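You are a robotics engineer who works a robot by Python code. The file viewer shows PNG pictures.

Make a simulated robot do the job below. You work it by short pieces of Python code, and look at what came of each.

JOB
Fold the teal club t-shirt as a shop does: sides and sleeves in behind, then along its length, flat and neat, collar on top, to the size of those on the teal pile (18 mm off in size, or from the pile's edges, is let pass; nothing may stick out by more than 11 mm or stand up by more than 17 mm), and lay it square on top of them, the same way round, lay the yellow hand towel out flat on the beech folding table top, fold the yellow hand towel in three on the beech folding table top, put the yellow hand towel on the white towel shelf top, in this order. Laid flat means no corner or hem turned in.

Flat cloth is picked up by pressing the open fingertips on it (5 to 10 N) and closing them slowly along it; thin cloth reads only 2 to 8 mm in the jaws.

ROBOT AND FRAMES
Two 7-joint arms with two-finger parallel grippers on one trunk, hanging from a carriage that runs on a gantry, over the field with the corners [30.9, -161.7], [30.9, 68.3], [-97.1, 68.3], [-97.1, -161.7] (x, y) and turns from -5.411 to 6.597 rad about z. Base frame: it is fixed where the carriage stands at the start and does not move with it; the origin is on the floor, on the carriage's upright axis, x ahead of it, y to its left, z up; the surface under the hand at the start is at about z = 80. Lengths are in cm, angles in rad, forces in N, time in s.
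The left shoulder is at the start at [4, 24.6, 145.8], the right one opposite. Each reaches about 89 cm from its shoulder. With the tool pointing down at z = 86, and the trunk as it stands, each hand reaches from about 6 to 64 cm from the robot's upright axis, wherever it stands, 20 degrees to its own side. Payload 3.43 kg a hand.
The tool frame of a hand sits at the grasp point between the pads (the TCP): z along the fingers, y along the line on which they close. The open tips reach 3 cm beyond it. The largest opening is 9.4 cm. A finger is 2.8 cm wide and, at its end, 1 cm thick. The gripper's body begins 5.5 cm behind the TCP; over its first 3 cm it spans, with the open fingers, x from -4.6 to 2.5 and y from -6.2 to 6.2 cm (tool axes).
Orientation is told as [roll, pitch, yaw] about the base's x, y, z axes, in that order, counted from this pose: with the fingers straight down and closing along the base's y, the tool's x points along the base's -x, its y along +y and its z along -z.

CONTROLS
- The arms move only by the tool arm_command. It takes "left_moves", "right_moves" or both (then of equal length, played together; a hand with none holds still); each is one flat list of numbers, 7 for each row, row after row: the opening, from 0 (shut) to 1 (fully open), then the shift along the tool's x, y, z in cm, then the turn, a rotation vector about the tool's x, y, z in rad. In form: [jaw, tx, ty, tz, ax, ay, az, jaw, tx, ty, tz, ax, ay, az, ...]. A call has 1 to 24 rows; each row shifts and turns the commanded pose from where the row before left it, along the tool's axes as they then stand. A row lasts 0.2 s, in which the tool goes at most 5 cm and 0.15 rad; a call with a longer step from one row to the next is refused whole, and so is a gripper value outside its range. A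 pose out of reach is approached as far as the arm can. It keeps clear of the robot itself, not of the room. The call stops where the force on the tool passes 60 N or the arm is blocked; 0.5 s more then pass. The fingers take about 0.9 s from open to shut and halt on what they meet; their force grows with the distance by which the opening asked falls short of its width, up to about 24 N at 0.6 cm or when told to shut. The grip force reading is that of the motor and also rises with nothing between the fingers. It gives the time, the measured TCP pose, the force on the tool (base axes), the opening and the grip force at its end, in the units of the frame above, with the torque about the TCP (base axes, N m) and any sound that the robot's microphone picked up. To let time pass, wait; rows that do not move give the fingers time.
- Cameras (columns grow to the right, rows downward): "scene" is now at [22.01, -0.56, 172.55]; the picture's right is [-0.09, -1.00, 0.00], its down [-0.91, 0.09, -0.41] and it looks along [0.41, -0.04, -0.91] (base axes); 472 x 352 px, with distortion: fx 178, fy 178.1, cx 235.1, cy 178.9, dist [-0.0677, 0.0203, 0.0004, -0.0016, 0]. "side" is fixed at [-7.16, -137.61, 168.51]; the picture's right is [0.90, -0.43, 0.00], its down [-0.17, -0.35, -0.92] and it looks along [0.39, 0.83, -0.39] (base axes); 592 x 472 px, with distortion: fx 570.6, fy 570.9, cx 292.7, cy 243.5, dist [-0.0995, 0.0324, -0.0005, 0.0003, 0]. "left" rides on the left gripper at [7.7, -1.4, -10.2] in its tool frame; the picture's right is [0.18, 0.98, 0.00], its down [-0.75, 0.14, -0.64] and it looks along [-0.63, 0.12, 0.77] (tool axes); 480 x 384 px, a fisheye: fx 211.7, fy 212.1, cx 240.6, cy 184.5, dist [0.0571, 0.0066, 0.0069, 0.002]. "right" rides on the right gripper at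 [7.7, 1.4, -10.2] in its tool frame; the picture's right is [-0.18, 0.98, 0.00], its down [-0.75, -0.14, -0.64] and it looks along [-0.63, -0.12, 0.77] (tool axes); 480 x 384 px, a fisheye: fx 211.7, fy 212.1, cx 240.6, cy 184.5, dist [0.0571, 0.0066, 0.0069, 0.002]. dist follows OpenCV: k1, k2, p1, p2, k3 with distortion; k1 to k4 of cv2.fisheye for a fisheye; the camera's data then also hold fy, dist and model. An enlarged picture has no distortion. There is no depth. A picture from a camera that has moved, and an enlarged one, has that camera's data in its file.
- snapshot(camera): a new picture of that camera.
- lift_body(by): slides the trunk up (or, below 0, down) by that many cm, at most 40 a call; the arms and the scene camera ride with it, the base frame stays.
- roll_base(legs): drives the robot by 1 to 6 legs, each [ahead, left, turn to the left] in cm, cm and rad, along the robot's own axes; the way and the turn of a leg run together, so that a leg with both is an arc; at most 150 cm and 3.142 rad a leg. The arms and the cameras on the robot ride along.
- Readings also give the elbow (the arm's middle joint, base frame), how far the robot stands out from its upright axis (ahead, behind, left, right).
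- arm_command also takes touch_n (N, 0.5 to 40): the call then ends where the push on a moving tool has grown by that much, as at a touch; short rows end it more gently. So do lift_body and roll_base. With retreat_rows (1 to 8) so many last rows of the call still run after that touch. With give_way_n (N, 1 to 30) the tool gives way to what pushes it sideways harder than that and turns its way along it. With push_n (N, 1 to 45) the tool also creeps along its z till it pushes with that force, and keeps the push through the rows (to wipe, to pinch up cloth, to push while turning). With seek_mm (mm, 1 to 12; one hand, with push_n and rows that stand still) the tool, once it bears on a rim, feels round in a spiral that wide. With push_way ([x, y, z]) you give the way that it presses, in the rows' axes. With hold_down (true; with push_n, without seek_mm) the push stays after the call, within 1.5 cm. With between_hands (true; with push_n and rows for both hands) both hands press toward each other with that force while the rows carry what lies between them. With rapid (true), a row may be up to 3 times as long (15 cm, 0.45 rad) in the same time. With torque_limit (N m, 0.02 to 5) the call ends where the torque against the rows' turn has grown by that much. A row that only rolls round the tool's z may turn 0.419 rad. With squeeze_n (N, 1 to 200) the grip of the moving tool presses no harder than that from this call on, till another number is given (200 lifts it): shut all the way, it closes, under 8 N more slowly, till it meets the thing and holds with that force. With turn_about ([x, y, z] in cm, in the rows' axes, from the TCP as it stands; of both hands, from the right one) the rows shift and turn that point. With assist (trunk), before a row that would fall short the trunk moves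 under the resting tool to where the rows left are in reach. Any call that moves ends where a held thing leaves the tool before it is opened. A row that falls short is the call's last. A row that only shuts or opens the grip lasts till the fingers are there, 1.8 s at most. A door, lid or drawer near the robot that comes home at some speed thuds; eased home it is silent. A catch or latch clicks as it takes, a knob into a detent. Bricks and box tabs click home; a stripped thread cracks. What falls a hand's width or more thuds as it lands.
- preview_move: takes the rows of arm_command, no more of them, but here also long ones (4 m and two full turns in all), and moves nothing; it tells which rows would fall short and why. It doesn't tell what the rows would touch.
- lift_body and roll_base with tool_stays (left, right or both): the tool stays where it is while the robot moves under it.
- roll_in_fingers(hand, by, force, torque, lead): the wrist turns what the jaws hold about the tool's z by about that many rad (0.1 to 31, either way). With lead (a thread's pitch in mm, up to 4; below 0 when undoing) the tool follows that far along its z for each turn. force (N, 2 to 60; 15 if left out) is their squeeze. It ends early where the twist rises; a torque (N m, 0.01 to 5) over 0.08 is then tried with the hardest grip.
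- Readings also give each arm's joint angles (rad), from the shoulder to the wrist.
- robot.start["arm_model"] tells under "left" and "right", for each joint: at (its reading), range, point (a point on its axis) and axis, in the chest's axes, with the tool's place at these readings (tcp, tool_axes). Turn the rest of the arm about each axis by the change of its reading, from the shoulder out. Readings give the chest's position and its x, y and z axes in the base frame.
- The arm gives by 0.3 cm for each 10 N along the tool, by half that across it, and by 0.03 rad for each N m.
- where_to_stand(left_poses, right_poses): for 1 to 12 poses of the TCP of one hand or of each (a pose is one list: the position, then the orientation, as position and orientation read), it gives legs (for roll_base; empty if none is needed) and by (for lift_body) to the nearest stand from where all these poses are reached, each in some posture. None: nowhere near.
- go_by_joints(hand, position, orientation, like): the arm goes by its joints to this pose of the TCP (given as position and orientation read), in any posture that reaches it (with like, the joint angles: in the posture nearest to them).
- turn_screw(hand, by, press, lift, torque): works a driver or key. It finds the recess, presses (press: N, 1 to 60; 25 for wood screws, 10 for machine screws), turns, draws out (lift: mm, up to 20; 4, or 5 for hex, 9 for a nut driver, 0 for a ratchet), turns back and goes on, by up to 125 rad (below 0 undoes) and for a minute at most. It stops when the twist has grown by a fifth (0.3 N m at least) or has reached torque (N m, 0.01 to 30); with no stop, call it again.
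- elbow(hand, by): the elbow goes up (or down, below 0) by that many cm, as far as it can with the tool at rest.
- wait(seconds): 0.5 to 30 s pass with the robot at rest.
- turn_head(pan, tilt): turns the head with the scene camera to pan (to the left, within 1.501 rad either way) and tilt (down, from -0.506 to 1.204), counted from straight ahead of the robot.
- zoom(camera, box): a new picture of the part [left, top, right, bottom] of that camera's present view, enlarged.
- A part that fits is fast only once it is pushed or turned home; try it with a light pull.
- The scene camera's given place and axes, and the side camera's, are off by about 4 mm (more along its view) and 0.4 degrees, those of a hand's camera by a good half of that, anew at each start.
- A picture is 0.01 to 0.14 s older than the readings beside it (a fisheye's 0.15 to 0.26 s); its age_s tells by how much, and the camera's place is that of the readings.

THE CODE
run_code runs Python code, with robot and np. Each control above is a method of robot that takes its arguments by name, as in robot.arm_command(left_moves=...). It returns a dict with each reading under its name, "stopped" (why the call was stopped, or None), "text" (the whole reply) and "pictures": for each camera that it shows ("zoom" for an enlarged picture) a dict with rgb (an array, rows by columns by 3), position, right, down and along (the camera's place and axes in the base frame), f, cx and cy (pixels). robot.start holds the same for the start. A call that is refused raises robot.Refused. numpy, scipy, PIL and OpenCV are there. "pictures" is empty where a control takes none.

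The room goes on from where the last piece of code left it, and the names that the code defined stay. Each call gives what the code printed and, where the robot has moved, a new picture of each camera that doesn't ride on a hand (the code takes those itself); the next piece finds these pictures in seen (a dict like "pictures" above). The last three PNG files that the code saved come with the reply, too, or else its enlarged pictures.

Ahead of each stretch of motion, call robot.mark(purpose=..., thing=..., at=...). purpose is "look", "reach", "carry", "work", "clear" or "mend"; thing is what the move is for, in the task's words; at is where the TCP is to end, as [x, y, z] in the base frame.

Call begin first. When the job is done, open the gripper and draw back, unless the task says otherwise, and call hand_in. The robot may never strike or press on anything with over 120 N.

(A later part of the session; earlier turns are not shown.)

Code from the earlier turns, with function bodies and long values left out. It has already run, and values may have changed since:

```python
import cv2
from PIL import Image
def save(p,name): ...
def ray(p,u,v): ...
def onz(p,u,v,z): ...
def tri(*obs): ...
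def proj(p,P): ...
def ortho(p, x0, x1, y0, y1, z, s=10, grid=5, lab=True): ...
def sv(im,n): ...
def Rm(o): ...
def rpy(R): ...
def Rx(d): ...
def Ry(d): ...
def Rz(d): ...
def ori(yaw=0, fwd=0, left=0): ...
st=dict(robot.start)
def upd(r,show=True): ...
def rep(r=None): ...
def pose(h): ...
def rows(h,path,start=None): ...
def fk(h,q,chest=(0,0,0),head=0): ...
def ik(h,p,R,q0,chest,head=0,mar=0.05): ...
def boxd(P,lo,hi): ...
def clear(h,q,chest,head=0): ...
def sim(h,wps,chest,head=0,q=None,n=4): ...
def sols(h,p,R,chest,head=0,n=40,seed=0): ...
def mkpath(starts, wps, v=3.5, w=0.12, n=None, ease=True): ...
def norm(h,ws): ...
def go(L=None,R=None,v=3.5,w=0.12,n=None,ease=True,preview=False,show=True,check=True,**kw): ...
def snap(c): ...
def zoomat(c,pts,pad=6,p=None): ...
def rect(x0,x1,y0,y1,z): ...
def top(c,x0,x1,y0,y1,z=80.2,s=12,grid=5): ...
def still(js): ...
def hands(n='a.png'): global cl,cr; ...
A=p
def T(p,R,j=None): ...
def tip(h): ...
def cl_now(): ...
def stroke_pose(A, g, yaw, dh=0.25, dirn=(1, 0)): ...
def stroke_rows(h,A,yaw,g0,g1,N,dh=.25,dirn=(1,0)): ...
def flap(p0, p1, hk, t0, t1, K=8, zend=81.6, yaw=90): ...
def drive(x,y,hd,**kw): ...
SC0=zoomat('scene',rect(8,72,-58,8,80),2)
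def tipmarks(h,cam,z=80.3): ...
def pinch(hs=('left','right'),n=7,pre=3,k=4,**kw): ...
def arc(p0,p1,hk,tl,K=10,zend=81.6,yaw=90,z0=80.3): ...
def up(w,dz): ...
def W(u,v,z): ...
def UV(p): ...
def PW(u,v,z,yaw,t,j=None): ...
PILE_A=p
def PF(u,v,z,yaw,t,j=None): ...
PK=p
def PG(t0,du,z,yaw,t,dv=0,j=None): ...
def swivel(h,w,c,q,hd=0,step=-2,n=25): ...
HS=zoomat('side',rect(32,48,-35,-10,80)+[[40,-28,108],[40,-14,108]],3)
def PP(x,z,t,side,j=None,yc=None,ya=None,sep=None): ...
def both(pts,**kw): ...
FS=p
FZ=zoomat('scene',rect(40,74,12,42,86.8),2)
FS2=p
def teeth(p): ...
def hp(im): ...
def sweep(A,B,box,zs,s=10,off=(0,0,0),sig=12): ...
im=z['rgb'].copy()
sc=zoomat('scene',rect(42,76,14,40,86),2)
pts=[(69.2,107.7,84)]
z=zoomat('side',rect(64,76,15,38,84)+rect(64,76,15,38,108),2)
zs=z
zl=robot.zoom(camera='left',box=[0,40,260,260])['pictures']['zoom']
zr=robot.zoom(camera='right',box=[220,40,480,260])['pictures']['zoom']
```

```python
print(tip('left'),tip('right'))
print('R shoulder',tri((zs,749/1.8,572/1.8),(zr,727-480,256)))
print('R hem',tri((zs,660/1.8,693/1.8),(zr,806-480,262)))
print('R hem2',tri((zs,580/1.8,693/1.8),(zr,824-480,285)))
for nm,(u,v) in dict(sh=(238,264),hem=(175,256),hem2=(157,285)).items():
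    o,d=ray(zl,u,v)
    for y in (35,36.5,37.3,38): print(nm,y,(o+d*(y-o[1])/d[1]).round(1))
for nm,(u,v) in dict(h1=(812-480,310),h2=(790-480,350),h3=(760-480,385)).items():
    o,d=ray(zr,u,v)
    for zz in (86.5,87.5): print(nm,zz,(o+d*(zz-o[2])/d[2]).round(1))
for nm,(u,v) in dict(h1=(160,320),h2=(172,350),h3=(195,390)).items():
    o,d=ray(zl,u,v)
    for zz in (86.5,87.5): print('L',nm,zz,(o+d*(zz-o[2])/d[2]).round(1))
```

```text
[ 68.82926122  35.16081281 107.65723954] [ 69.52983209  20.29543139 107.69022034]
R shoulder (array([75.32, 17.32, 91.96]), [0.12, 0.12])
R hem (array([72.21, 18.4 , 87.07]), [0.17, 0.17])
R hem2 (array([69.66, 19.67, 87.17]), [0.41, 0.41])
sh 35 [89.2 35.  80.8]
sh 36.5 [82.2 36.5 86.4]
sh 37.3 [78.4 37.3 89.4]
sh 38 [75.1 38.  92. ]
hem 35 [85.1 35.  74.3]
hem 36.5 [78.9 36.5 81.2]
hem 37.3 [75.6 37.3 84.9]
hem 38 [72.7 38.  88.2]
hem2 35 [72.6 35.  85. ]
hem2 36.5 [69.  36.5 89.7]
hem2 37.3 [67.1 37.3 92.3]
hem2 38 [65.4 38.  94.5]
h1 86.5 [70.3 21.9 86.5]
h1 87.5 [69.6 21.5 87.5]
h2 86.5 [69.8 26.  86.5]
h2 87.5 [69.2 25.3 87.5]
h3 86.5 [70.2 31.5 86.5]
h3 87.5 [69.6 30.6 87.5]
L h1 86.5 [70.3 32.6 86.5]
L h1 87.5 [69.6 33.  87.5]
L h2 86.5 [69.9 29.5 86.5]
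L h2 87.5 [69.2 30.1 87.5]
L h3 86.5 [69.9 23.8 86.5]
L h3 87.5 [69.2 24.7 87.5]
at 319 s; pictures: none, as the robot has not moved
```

```python
pts=[(68.3,106.3,81),(66.3,104.2,78),(62.4,100.5,75),(57.2,95.4,72),(53,91.2,70),(50.3,88.5,67)]
for h,s in(('left',1),('right',-1)):
    sim(h,[PP(*p,s) for p in pts],st['chest position'],st['robot x, y, heading'][2])
robot.mark(purpose="carry",thing="teal club t-shirt",at=[47.5,26.8,89.7])
both(pts,v=1.6,w=.08)
z=zoomat('side',rect(42,72,15,38,82)+rect(42,72,15,38,92),2);zs=z
sv(cv2.resize(z['rgb'],None,fx=1.8,fy=1.8,interpolation=cv2.INTER_CUBIC),'b.png')
hands('a.png')
sv(top('scene',40,74,12,42,z=88,s=22,grid=2),'c.png')
```

```text
l [ 65.   35.  106.8] err 0.0/0.0 q [ 0.8   0.38 -1.5   1.54  1.02 -0.87 -0.95] el [ 29.  62. 114.] clr shelf,wall,table [ 1.6 13.6 20. ]
l [ 63.   34.9 104.8] err 0.0/0.0 q [ 0.71  0.38 -1.44  1.57  1.03 -0.86 -1.02] el [ 27.  62. 112.] clr shelf,wall,table [ 2.6 14.5 18.8]
l [ 59.2  34.7 101.3] err 0.0/0.0 q [ 0.6   0.37 -1.41  1.61  1.1  -0.82 -1.11] el [ 24.  62. 110.] clr shelf,wall,table [ 4.6 16.7 15.7]
l [54.  34.5 96.3] err 0.0/0.0 q [ 0.44  0.35 -1.4   1.63  1.17 -0.74 -1.18] el [ 20.  61. 107.] clr shelf,wall,table [ 8.1 20.6 11.2]
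l [49.9 34.3 92.2] err 0.0/0.0 q [ 0.31  0.34 -1.37  1.61  1.19 -0.64 -1.21] el [ 16.  60. 106.] clr shelf,wall,table [13.1 25.2  7.4]
l [47.2 34.2 89.7] err 0.0/0.0 q [ 0.21  0.32 -1.32  1.61  1.16 -0.61 -1.23] el [ 13.  60. 105.] clr shelf,wall,table [17.5 28.7  5.3]
r [ 65.7  20.1 106.8] err 0.0/0.0 q [ 0.43  0.27 -0.92  1.6   0.72 -0.57 -1.26] el [ 21.  -4. 107.] clr shelf,wall,table [ 1.5 13.1 19.7]
r [ 63.7  20.1 104.8] err 0.0/0.0 q [ 0.39  0.29 -0.95  1.64  0.74 -0.61 -1.26] el [ 20.  -4. 107.] clr shelf,wall,table [ 2.6 14.  18.8]
r [ 59.8  19.9 101.3] err 0.0/0.0 q [ 0.31  0.32 -0.99  1.69  0.8  -0.61 -1.28] el [ 17.  -5. 106.] clr shelf,wall,table [ 4.6 16.1 15.7]
r [54.7 19.7 96.3] err 0.0/0.0 q [ 0.2   0.35 -1.04  1.71  0.87 -0.56 -1.29] el [ 14.  -6. 105.] clr shelf,wall,table [ 8.1 20.  11.2]
r [50.5 19.5 92.2] err 0.0/0.0 q [ 0.11  0.36 -1.07  1.7   0.91 -0.5  -1.28] el [ 11.  -6. 104.] clr shelf,wall,table [13.  24.6  7.4]
r [47.9 19.4 89.7] err 0.0/0.0 q [ 0.06  0.36 -1.07  1.69  0.92 -0.49 -1.28] el [  9.  -6. 104.] clr shelf,wall,table [17.3 28.2  5.3]
l p [47.39, 34.24, 89.55] o [ 1.18  0.   -1.53] F [2.8, 1.9, 1.8] w 0.82 g 14.9 el [17.2, 61.1, 106.3]
r p [47.97, 19.33, 89.64] o [-1.18  0.    1.61] F [1.3, -0.8, 0.0] w 0.75 g 19.2 el [8.6, -6.2, 104.1]
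t 323.1 base [1.19, 27.41, 0.009] chest [1.26, 27.41, 136.78]
at 323 s; pictures: scene, side, b.png, a.png, c.png
```

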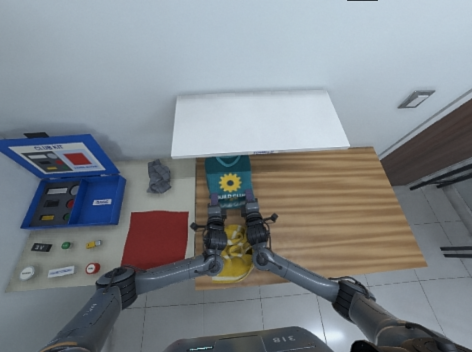

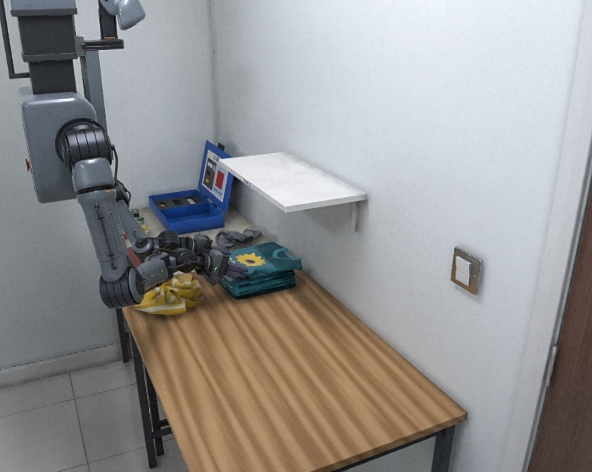

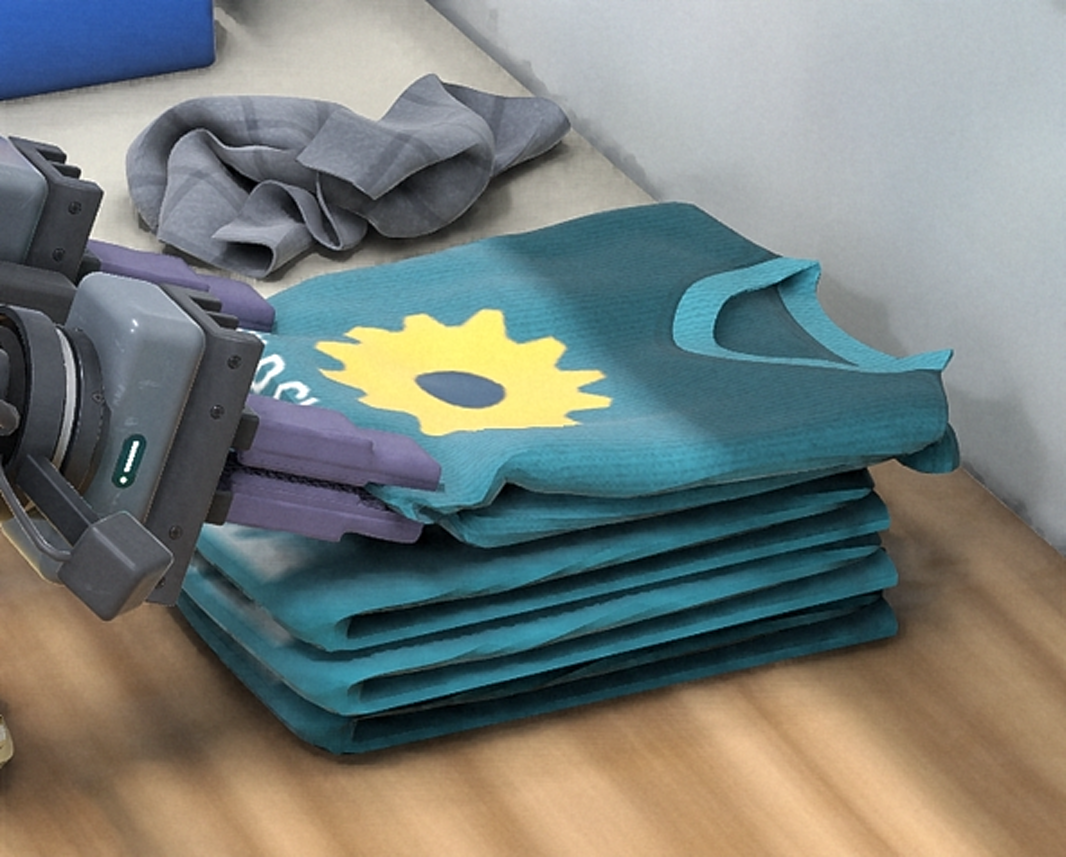

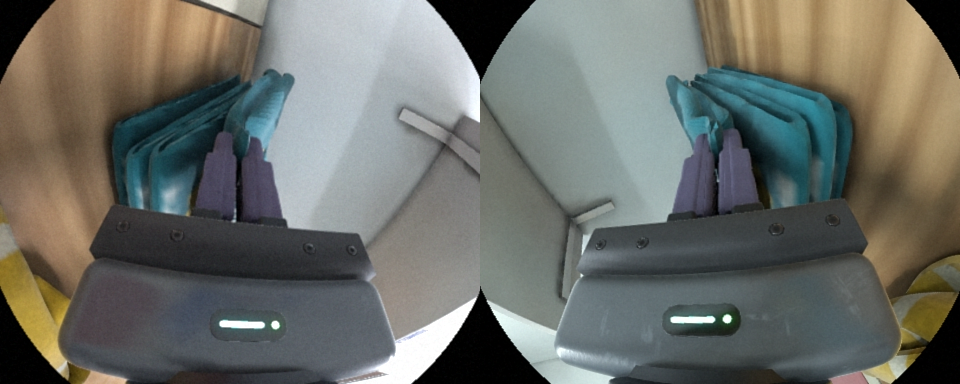

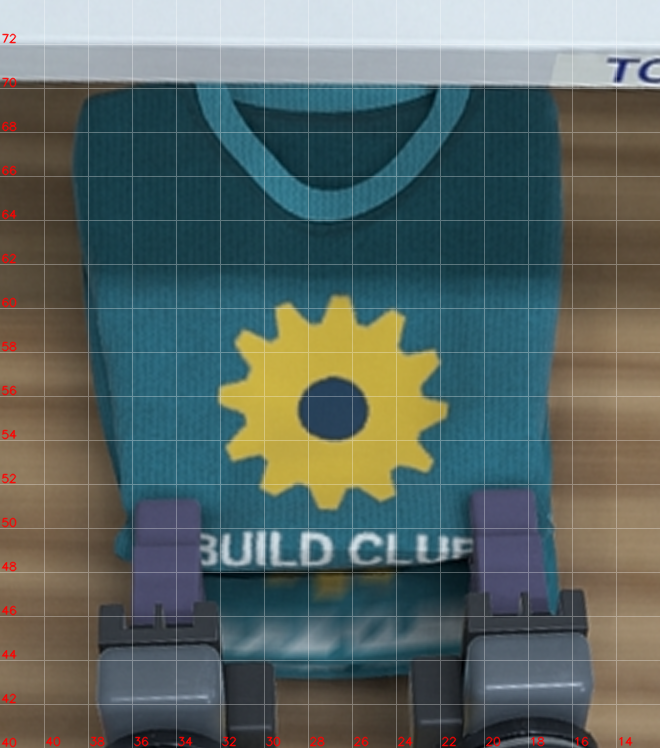

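```python
def ony(p,u,v,y):
    o,d=ray(p,u,v);return (o+d*(y-o[1])/d[1]).round(2)
print(tip('left'),tip('right'))
zr=robot.zoom(camera='right',box=[150,40,310,168])['pictures']['zoom'];zl=robot.zoom(camera='left',box=[170,40,330,168])['pictures']['zoom']
sv(np.hstack([zl['rgb'],zr['rgb']]),'a.png')
for nm,(u,v),ys in [('Rtip',(951,349),(21,21.5,22)),('Ltip',(820,262),(32.3,32.8)),('Rsh',(947,410),(17,17.5,18)),('Rhem',(957,455),(17,17.5,18)),('pileR far top',(872,488),(17.5,18)),('pileR far bot',(897,622),(17.5,18)),('pile near R',(335,630),(17,17.5)),('foldR',(368,487),(18,19))]:
    print(nm,[ony(zs,u/1.8,v/1.8,y).tolist() for y in ys])
sv(top('scene',40,74,12,42,z=85.3,s=22,grid=2),'c.png')
```

```text
[50.15705146 34.34971478 88.39614173] [50.73579991 19.44216564 88.48338003]
Rtip [[71.28, 21.0, 88.75], [71.53, 21.5, 88.5], [71.77, 22.0, 88.25]]
Ltip [[71.34, 32.3, 87.73], [71.57, 32.8, 87.49]]
Rsh [[69.16, 17.0, 88.44], [69.41, 17.5, 88.18], [69.65, 18.0, 87.92]]
Rhem [[69.57, 17.0, 86.61], [69.81, 17.5, 86.35], [70.06, 18.0, 86.08]]
pileR far top [[66.49, 17.5, 85.74], [66.72, 18.0, 85.47]]
pileR far bot [[67.48, 17.5, 80.24], [67.72, 18.0, 79.95]]
pile near R [[46.22, 17.0, 84.82], [46.39, 17.5, 84.55]]
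foldR [[47.95, 18.0, 89.38], [48.3, 19.0, 88.87]]
at 323 s; pictures: a.png, c.png
```

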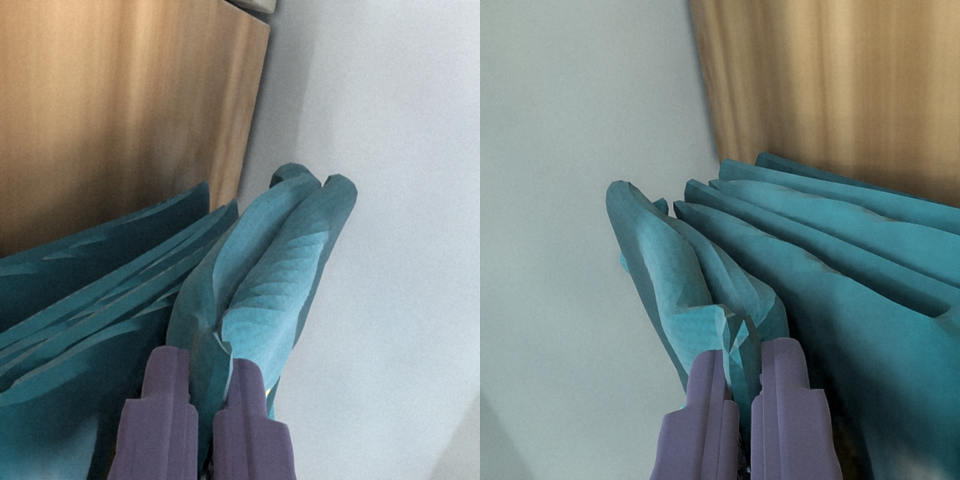

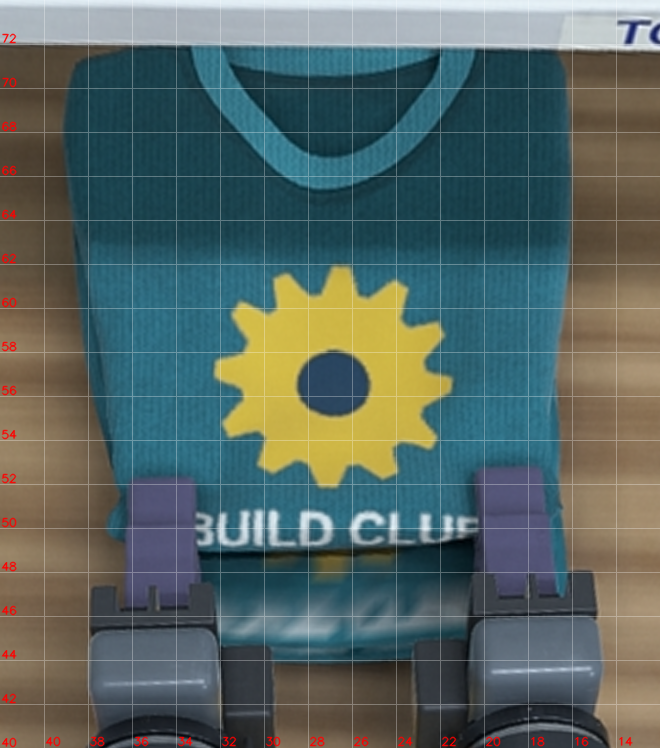

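```python
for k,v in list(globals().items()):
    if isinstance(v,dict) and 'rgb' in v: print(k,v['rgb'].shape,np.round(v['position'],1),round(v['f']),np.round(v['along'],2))
import os;print([f for f in os.listdir('.')])
print(robot.start['pictures'].keys())
```

```text
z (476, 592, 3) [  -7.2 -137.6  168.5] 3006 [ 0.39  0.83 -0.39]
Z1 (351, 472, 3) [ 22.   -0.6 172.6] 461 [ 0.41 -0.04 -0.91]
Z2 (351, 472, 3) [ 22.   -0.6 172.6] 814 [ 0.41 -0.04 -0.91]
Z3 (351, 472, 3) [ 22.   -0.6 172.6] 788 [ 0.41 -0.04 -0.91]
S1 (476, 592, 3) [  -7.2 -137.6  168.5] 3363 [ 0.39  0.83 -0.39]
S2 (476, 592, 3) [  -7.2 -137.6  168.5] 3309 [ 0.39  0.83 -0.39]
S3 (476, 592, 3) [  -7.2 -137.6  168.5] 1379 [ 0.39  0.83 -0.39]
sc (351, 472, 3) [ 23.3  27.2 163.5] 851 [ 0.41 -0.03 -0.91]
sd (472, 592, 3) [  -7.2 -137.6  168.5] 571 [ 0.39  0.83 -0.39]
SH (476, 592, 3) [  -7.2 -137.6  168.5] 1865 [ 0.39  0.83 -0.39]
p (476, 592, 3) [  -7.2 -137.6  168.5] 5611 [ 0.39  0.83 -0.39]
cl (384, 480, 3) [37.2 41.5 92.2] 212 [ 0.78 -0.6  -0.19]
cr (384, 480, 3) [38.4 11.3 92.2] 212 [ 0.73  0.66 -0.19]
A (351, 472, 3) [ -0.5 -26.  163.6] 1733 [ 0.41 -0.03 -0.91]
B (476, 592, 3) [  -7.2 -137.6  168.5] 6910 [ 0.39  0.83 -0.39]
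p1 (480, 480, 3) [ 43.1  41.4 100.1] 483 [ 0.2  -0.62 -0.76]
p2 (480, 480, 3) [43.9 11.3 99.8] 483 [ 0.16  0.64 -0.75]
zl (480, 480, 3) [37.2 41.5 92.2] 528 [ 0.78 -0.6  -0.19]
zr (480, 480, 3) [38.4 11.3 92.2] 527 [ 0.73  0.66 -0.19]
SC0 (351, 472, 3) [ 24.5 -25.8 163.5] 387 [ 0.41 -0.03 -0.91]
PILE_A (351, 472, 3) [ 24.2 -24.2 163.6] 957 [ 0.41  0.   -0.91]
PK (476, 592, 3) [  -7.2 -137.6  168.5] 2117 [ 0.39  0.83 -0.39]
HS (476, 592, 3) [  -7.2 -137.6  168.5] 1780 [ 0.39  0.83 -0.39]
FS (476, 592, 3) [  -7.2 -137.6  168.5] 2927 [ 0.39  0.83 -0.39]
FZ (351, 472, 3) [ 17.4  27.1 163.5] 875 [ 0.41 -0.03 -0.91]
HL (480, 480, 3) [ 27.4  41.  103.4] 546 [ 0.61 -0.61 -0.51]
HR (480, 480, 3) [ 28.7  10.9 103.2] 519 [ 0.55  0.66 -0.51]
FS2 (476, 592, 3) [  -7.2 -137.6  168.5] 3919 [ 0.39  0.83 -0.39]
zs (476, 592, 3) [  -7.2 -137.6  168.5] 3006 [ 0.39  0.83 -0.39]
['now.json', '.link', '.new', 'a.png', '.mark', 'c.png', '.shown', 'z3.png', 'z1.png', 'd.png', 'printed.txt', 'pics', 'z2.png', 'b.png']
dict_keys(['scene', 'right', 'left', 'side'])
at 323 s; pictures: none, as the robot has not moved
```

```python
now=zoomat('scene',rect(42,74,12,42,88),2)
ims=[ortho(sc,42,72,13,41,85.3,16,2),ortho(PILE_A,42,72,13,41,85.3,16,2),ortho(FZ,42,72,13,41,88,16,2),ortho(now,42,72,13,41,88,16,2)]
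sv(np.vstack([np.hstack(ims[:2]),np.hstack(ims[2:])]),'a.png')
sv(np.hstack([FS['rgb'],FS2['rgb']]),'b.png')
```

```text
at 323 s; pictures: a.png, b.png
```

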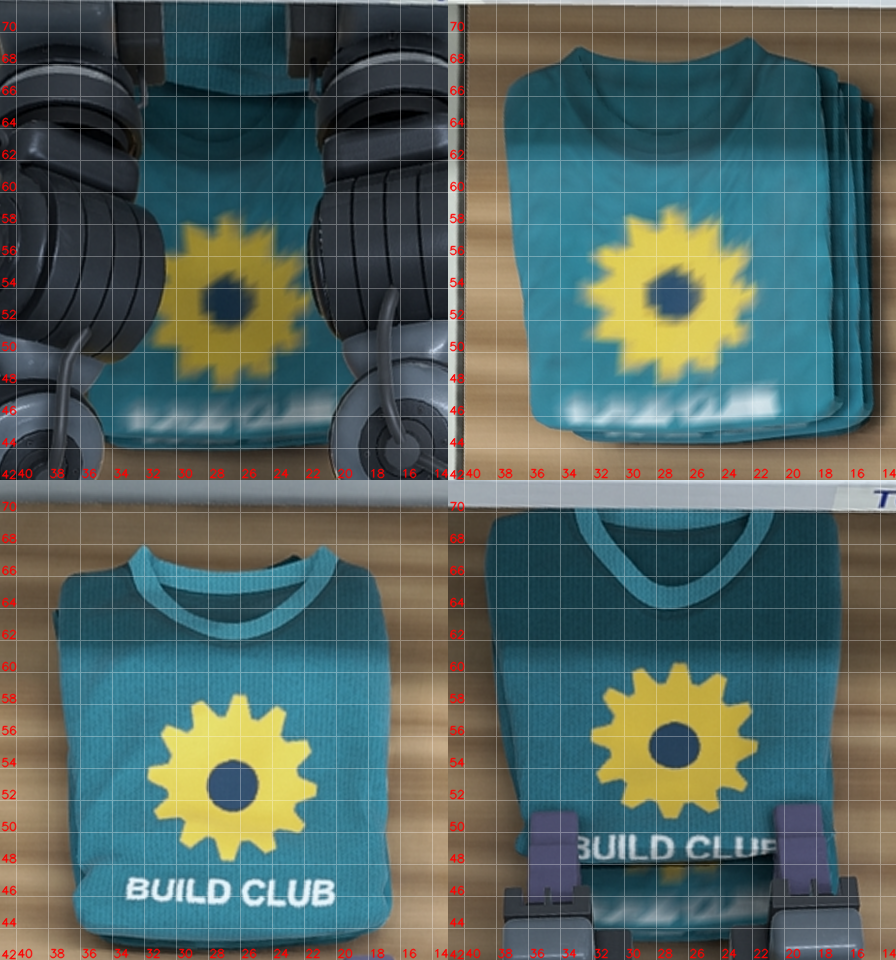

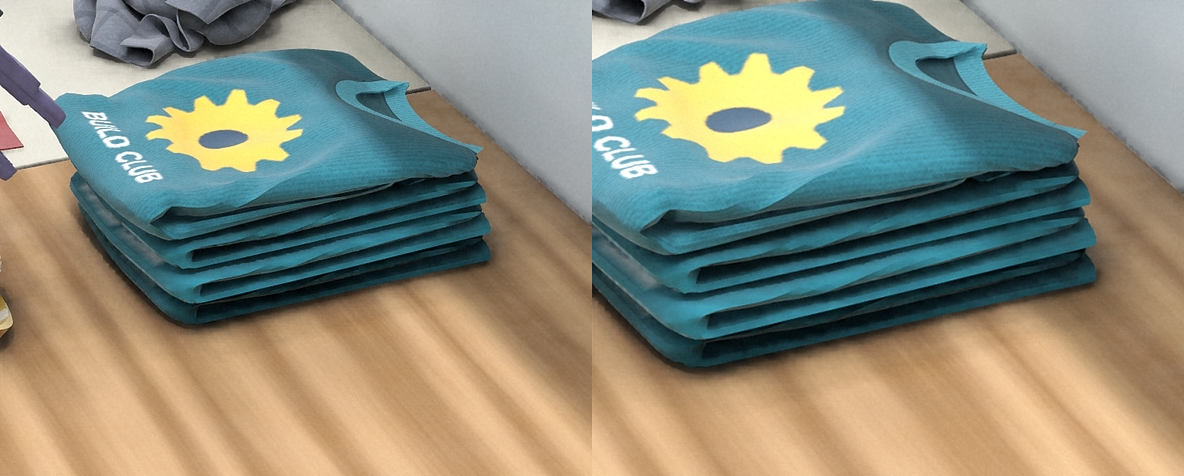

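```python
def px(p,P): return proj(p,P)[0]
u,v=px(now,[69.5,38.3,88]);print('L sh',tri((now,u,v),(zl,340,178)))
u,v=px(now,[66.5,38.65,88]);print('L side',tri((now,u,v),(zl,335,178)))
u,v=px(now,[69.8,16.9,88]);print('R sh',tri((now,u,v),(zr,617-480,183)), tri((zs,947/1.8,400/1.8),(zr,617-480,183)))
print('R hem',tri((zs,957/1.8,455/1.8),(zr,663-480,200)))
print('pile R top',tri((zs,872/1.8,488/1.8),(zr,676-480,202)))
print('pile R 2',tri((zs,888/1.8,520/1.8),(zr,688-480,182)))
print('pile R 3',tri((zs,897/1.8,570/1.8),(zr,722-480,162)))
print('pile R 4',tri((zs,897/1.8,622/1.8),(zr,760-480,153)))
for nm,(u,v) in dict(sh=(340,178),hem=(290,165),pile1=(236,200),pile4=(207,183)).items():
    o,d=ray(zl,u,v)
    print(nm,[(o+d*(x-o[0])/d[0]).round(1).tolist() for x in (65,67,69,70)])
print('L sh side', [ony(zs,690/1.8,205/1.8,y).tolist() for y in (37.5,38,38.5)])
```

```text
L sh (array([69.93, 38.37, 87.29]), [0.04, 0.04])
L side (array([66.74, 38.66, 87.55]), [0.07, 0.07])
R sh (array([69.94, 16.93, 87.74]), [0.06, 0.06]) (array([69.28, 17.08, 88.25]), [0.48, 0.48])
R hem (array([70.33, 18.51, 85.63]), [0.16, 0.16])
pile R top (array([66.65, 17.85, 85.61]), [0.05, 0.05])
pile R 2 (array([66.96, 17.19, 84.65]), [0.11, 0.11])
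pile R 3 (array([67.15, 16.83, 82.72]), [0.04, 0.04])
pile R 4 (array([67.2 , 16.92, 80.61]), [0.04, 0.04])
sh [[65.0, 38.8, 88.0], [67.0, 38.6, 87.7], [69.0, 38.4, 87.4], [70.0, 38.3, 87.3]]
hem [[65.0, 38.8, 85.6], [67.0, 38.6, 85.1], [69.0, 38.4, 84.7], [70.0, 38.3, 84.4]]
pile1 [[65.0, 36.7, 83.4], [67.0, 36.4, 82.8], [69.0, 36.0, 82.1], [70.0, 35.9, 81.8]]
pile4 [[65.0, 37.1, 81.7], [67.0, 36.8, 81.0], [69.0, 36.4, 80.2], [70.0, 36.3, 79.8]]
L sh side [[68.28, 37.5, 88.63], [68.5, 38.0, 88.41], [68.71, 38.5, 88.18]]
at 323 s; pictures: none, as the robot has not moved
```

```python
YC=26.4
robot.mark(purpose="carry",thing="teal club t-shirt",at=[45.5,26.4,89.4])
both([(48.25,88.2,66)],n=7)
def look_pile(z=88):
    global zs,zl,zr,now
    zs=zoomat('side',rect(42,72,15,38,82)+rect(42,72,15,38,92),2)
    sv(cv2.resize(zs['rgb'],None,fx=1.8,fy=1.8,interpolation=cv2.INTER_CUBIC),'b.png')
    now=zoomat('scene',rect(42,72,13,41,z),2)
    sv(ortho(now,42,72,13,41,z,25,2),'c.png')
look_pile()
zr=robot.zoom(camera='right',box=[150,40,310,168])['pictures']['zoom'];zl=robot.zoom(camera='left',box=[170,40,330,168])['pictures']['zoom']
sv(np.hstack([zl['rgb'],zr['rgb']]),'a.png')
print(tip('left'),tip('right'))
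```

```text
l p [45.15, 33.76, 89.46] o [ 1.15 -0.   -1.53] F [1.3, 1.7, 0.6] w 0.82 g 14.7 el [13.8, 60.5, 105.0]
r p [45.91, 18.86, 89.44] o [-1.15 -0.    1.61] F [0.8, -0.8, -3.0] w 0.75 g 19.9 el [7.6, -7.2, 104.3]
t 325.1 base [1.19, 27.41, 0.009] chest [1.26, 27.41, 136.72]
[47.89109643 33.86671227 88.24550305] [48.64807441 18.98081077 88.22001915]
at 325 s; pictures: scene, side, b.png, c.png, a.png
```

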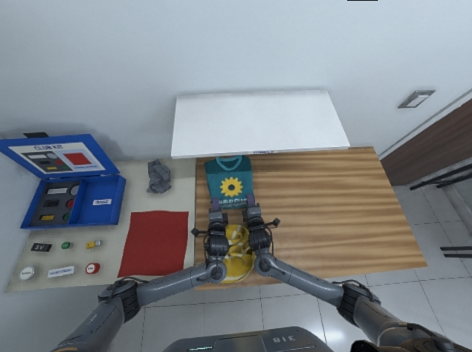

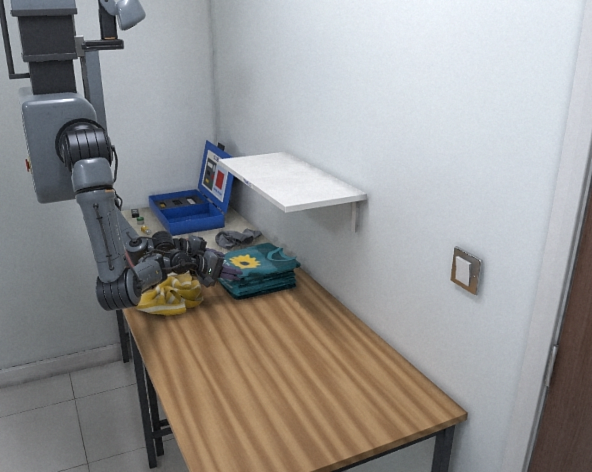

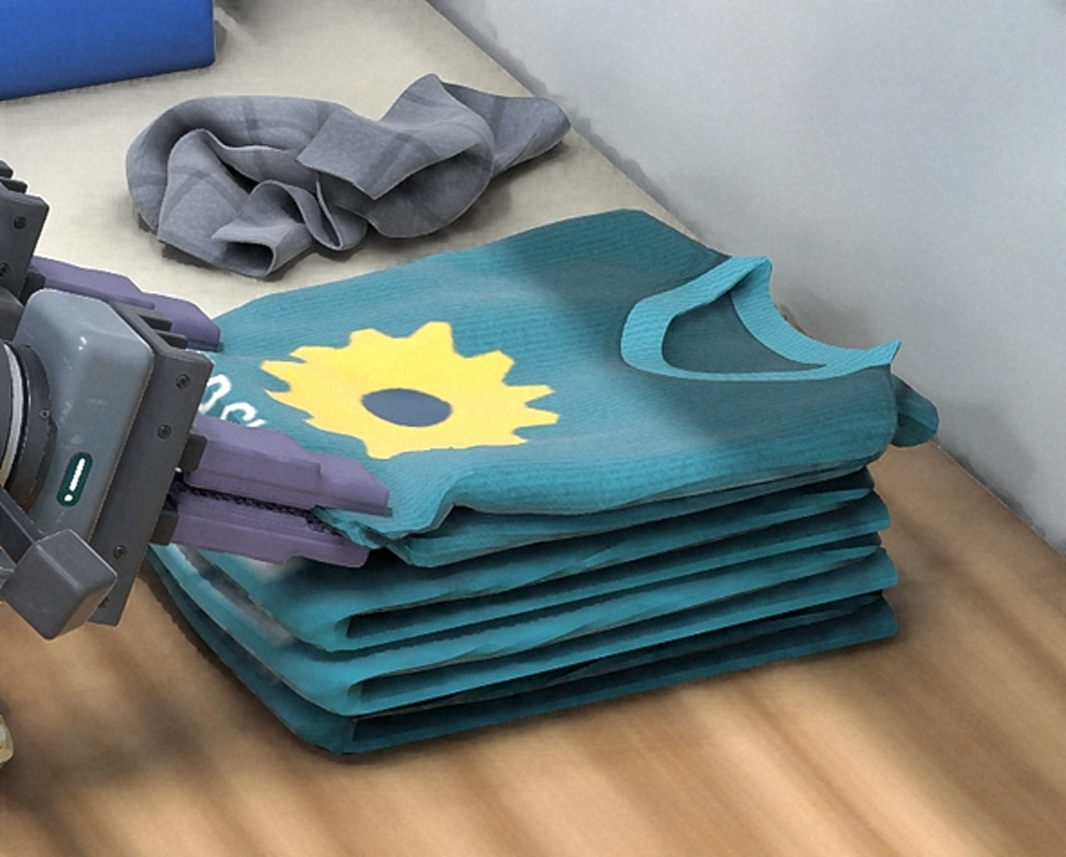

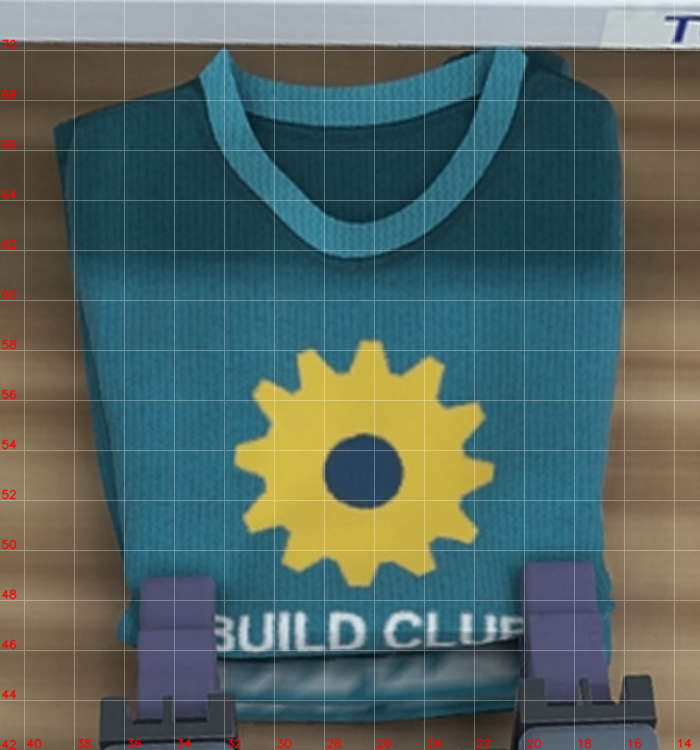

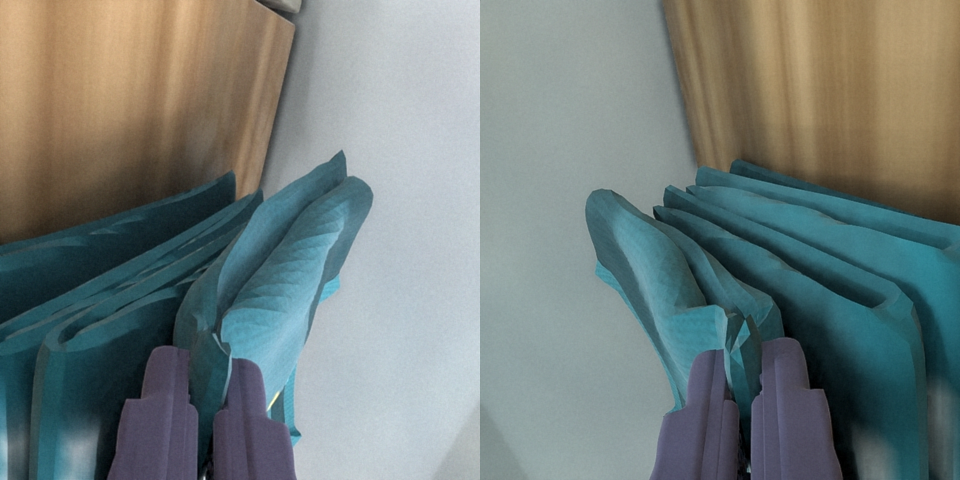

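```python
sv(np.hstack([PK['rgb'],HS['rgb']]),'a.png')
sv(np.hstack([A['rgb'],SC0['rgb']]),'b.png')
print(sorted(os.listdir('pics'))[:10],len(os.listdir('pics')))
```

```text
['000_left.json', '000_left.png', '000_right.json', '000_right.png', '000_scene.json', '000_scene.png', '000_side.json', '000_side.png', '001_scene.json', '001_scene.png'] 994
at 325 s; pictures: a.png, b.png
```

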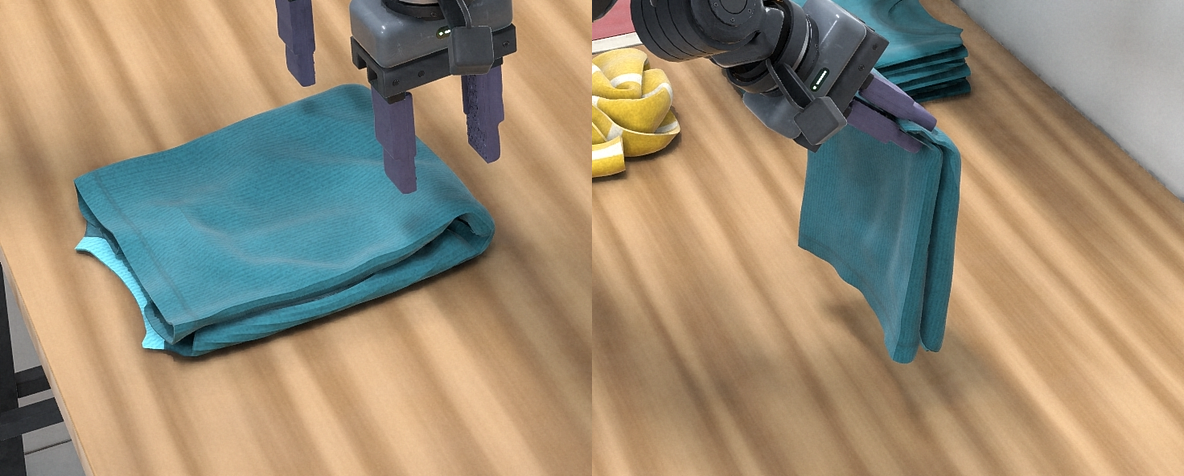

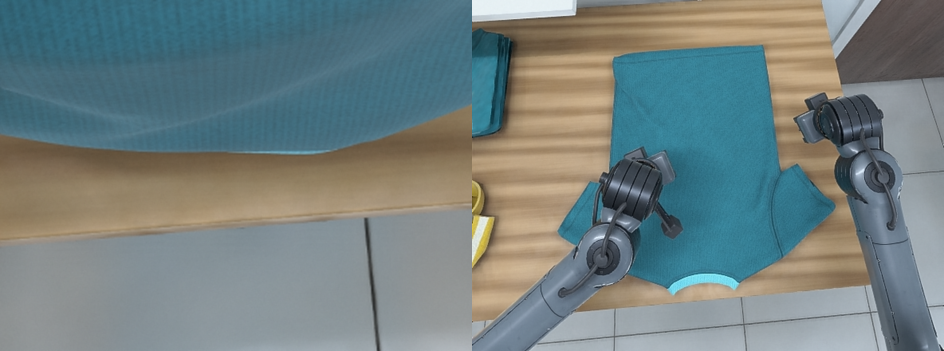

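```python
import json,glob
fs=sorted(glob.glob('pics/*zoom*.png'));print(len(fs),fs[-3:])
print(open(fs[-1][:-3]+'json').read())
sel=fs[-64:]
th=[]
for f in sel:
    im=cv2.resize(np.array(Image.open(f).convert('RGB')),(190,150));cv2.putText(im,f[5:8],(2,14),0,.5,(255,0,0),2);th.append(im)
sv(np.vstack([np.hstack(th[i:i+8]) for i in range(0,64,8)]),'a.png')
```

```text
146 ['pics/606_zoom.png', 'pics/607_zoom.png', 'pics/608_zoom.png']
{"position": [35.0, 41.03, 92.34], "right": [0.39, 0.2011, 0.8986], "down": [-0.5008, -0.7725, 0.3903], "along": [0.7726, -0.6023, -0.2006], "f": 527.9, "cx": 209.0, "cy": 478.9, "age_s": 0.181}
at 325 s; pictures: a.png
```

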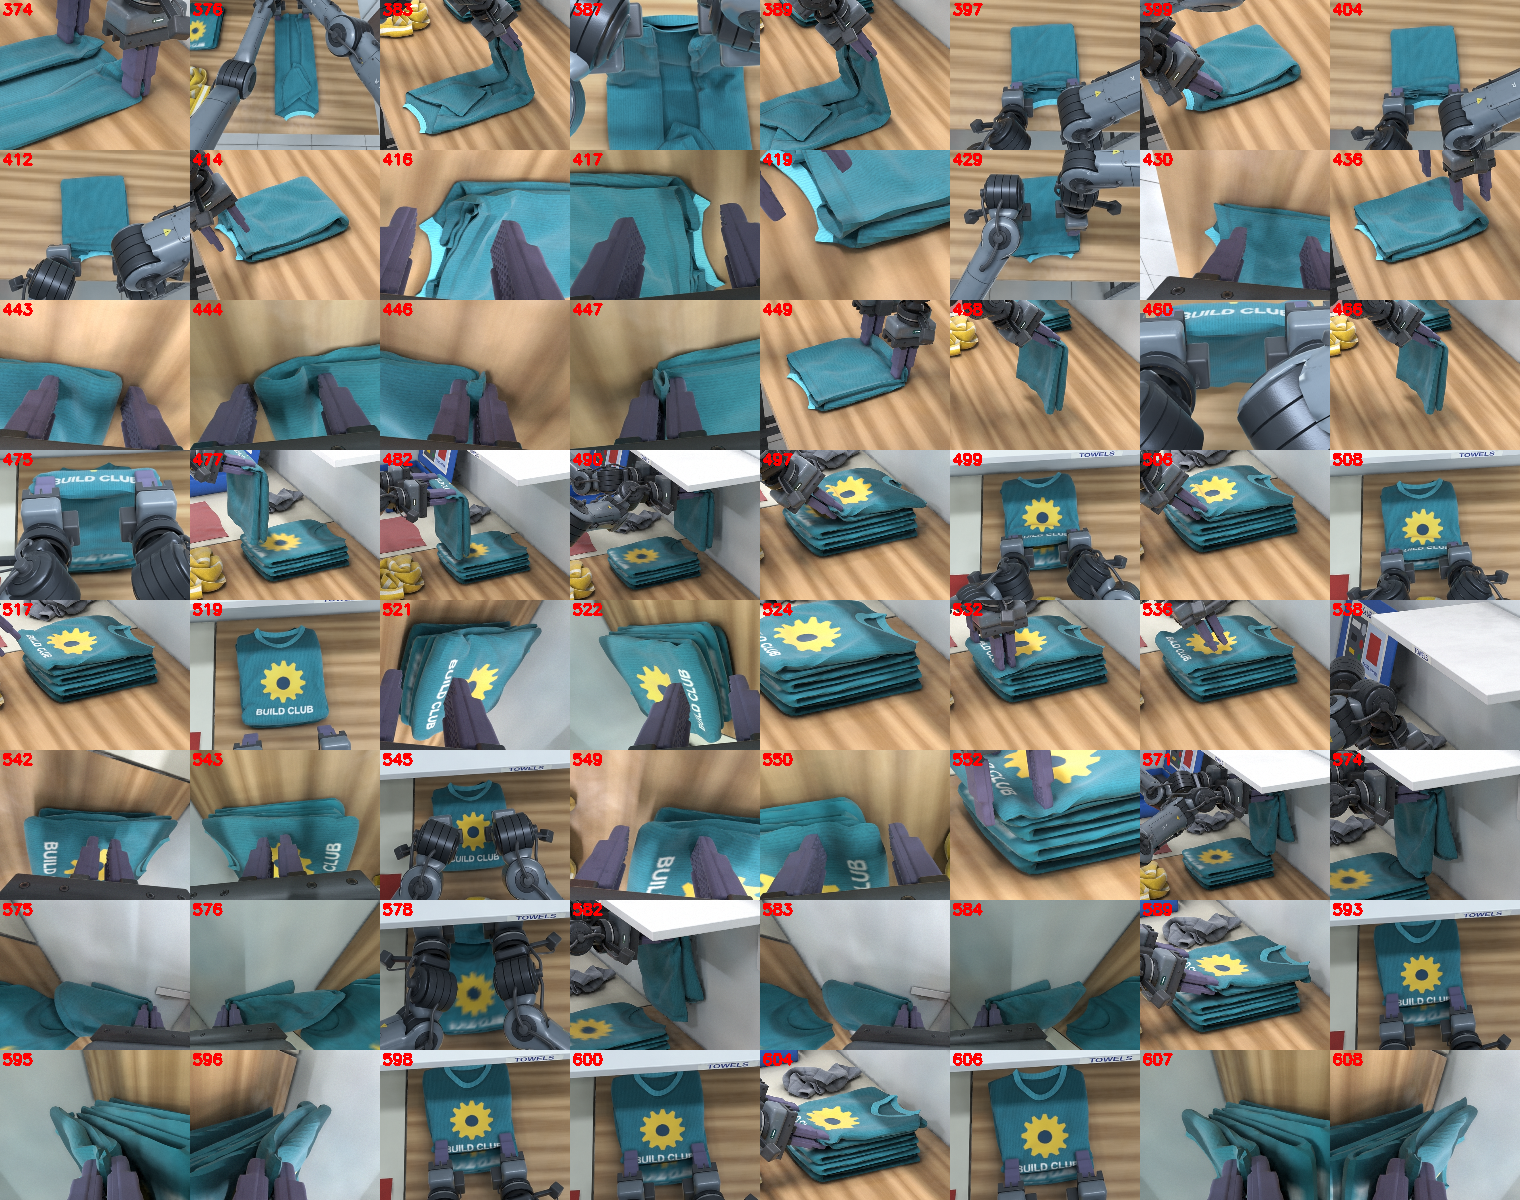

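```python
def ld(n,k='zoom'):
    d=json.load(open('pics/%03d_%s.json'%(n,k)));d={a:(np.array(b) if isinstance(b,list) else b) for a,b in d.items()};d['rgb']=np.array(Image.open('pics/%03d_%s.png'%(n,k)).convert('RGB'));return d
a=ld(376);print(a['position'],onz(a,250,150,81))
c=onz(a,260,200,81)
sv(np.hstack([ortho(a,10,70,c[1]-15,c[1]+15,81,14,2),np.vstack([ortho(ld(499),44,74,12,42,88,14,2),ortho(ld(508),44,74,12,42,88,14,2)])]),'a.png')
sv(np.hstack([ld(490)['rgb'],ld(497)['rgb']]),'b.png')
```

```text
[ 24.28 -24.12 156.61] [ 39.07576121 -20.68737893  81.        ]
at 325 s; pictures: a.png, b.png
```

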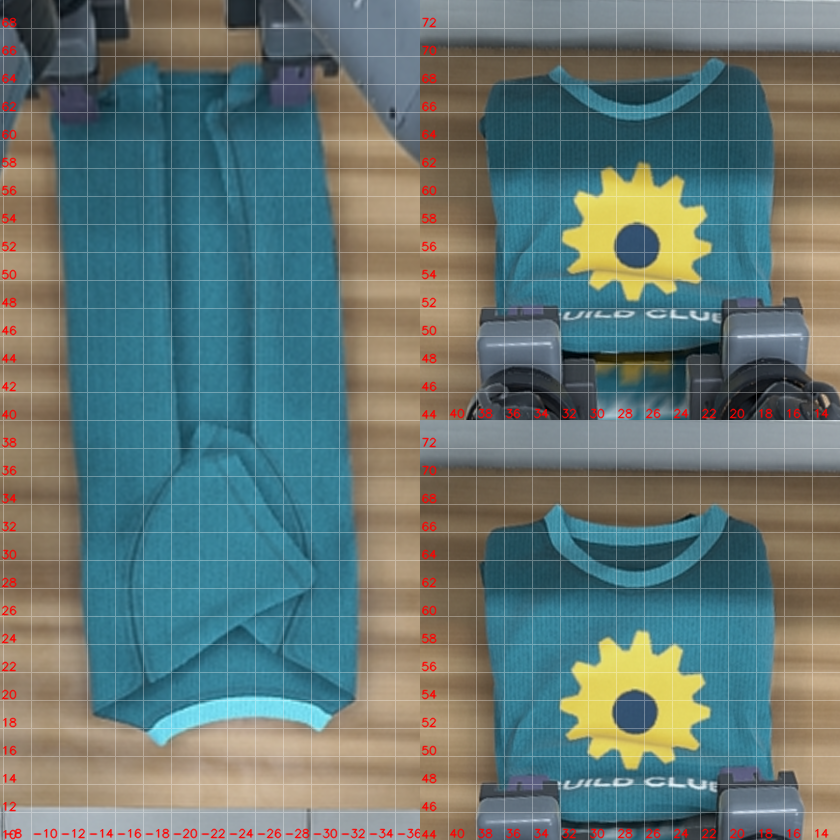

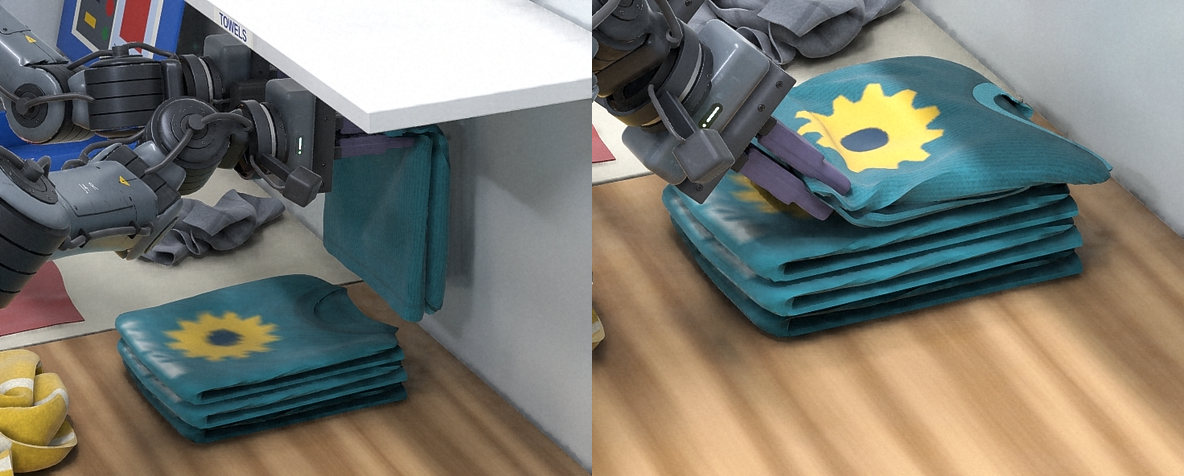

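```python
robot.mark(purpose="clear",thing="teal club t-shirt",at=[39,26.2,93])
both([(47.95,88.15,64)],n=3,show=False)
both([(47.95,88.45,63,.2),(47.9,88.75,62,.3)],n=4,show=False,ease=False)
both([(47.9,88.75,62,.3)],n=2,show=False,ease=False)
both([(45.8,89.2,60,.3),(43.3,90.2,56,.3),(41.8,93,45,.3)],v=1.4)
look_pile()
hands('a.png')
```

```text
l p [39.32, 33.45, 95.19] o [ 0.78 -0.01 -1.53] F [1.2, 1.6, 0.4] w 2.86 g 0.0 el [5.3, 54.9, 102.9]
r p [39.97, 18.67, 95.1] o [-0.78  0.    1.62] F [0.7, -0.7, -0.3] w 2.86 g 0.1 el [6.1, -6.0, 104.0]
t 330.1 base [1.19, 27.41, 0.009] chest [1.25, 27.41, 136.82]
at 330 s; pictures: scene, side, b.png, c.png, a.png
```

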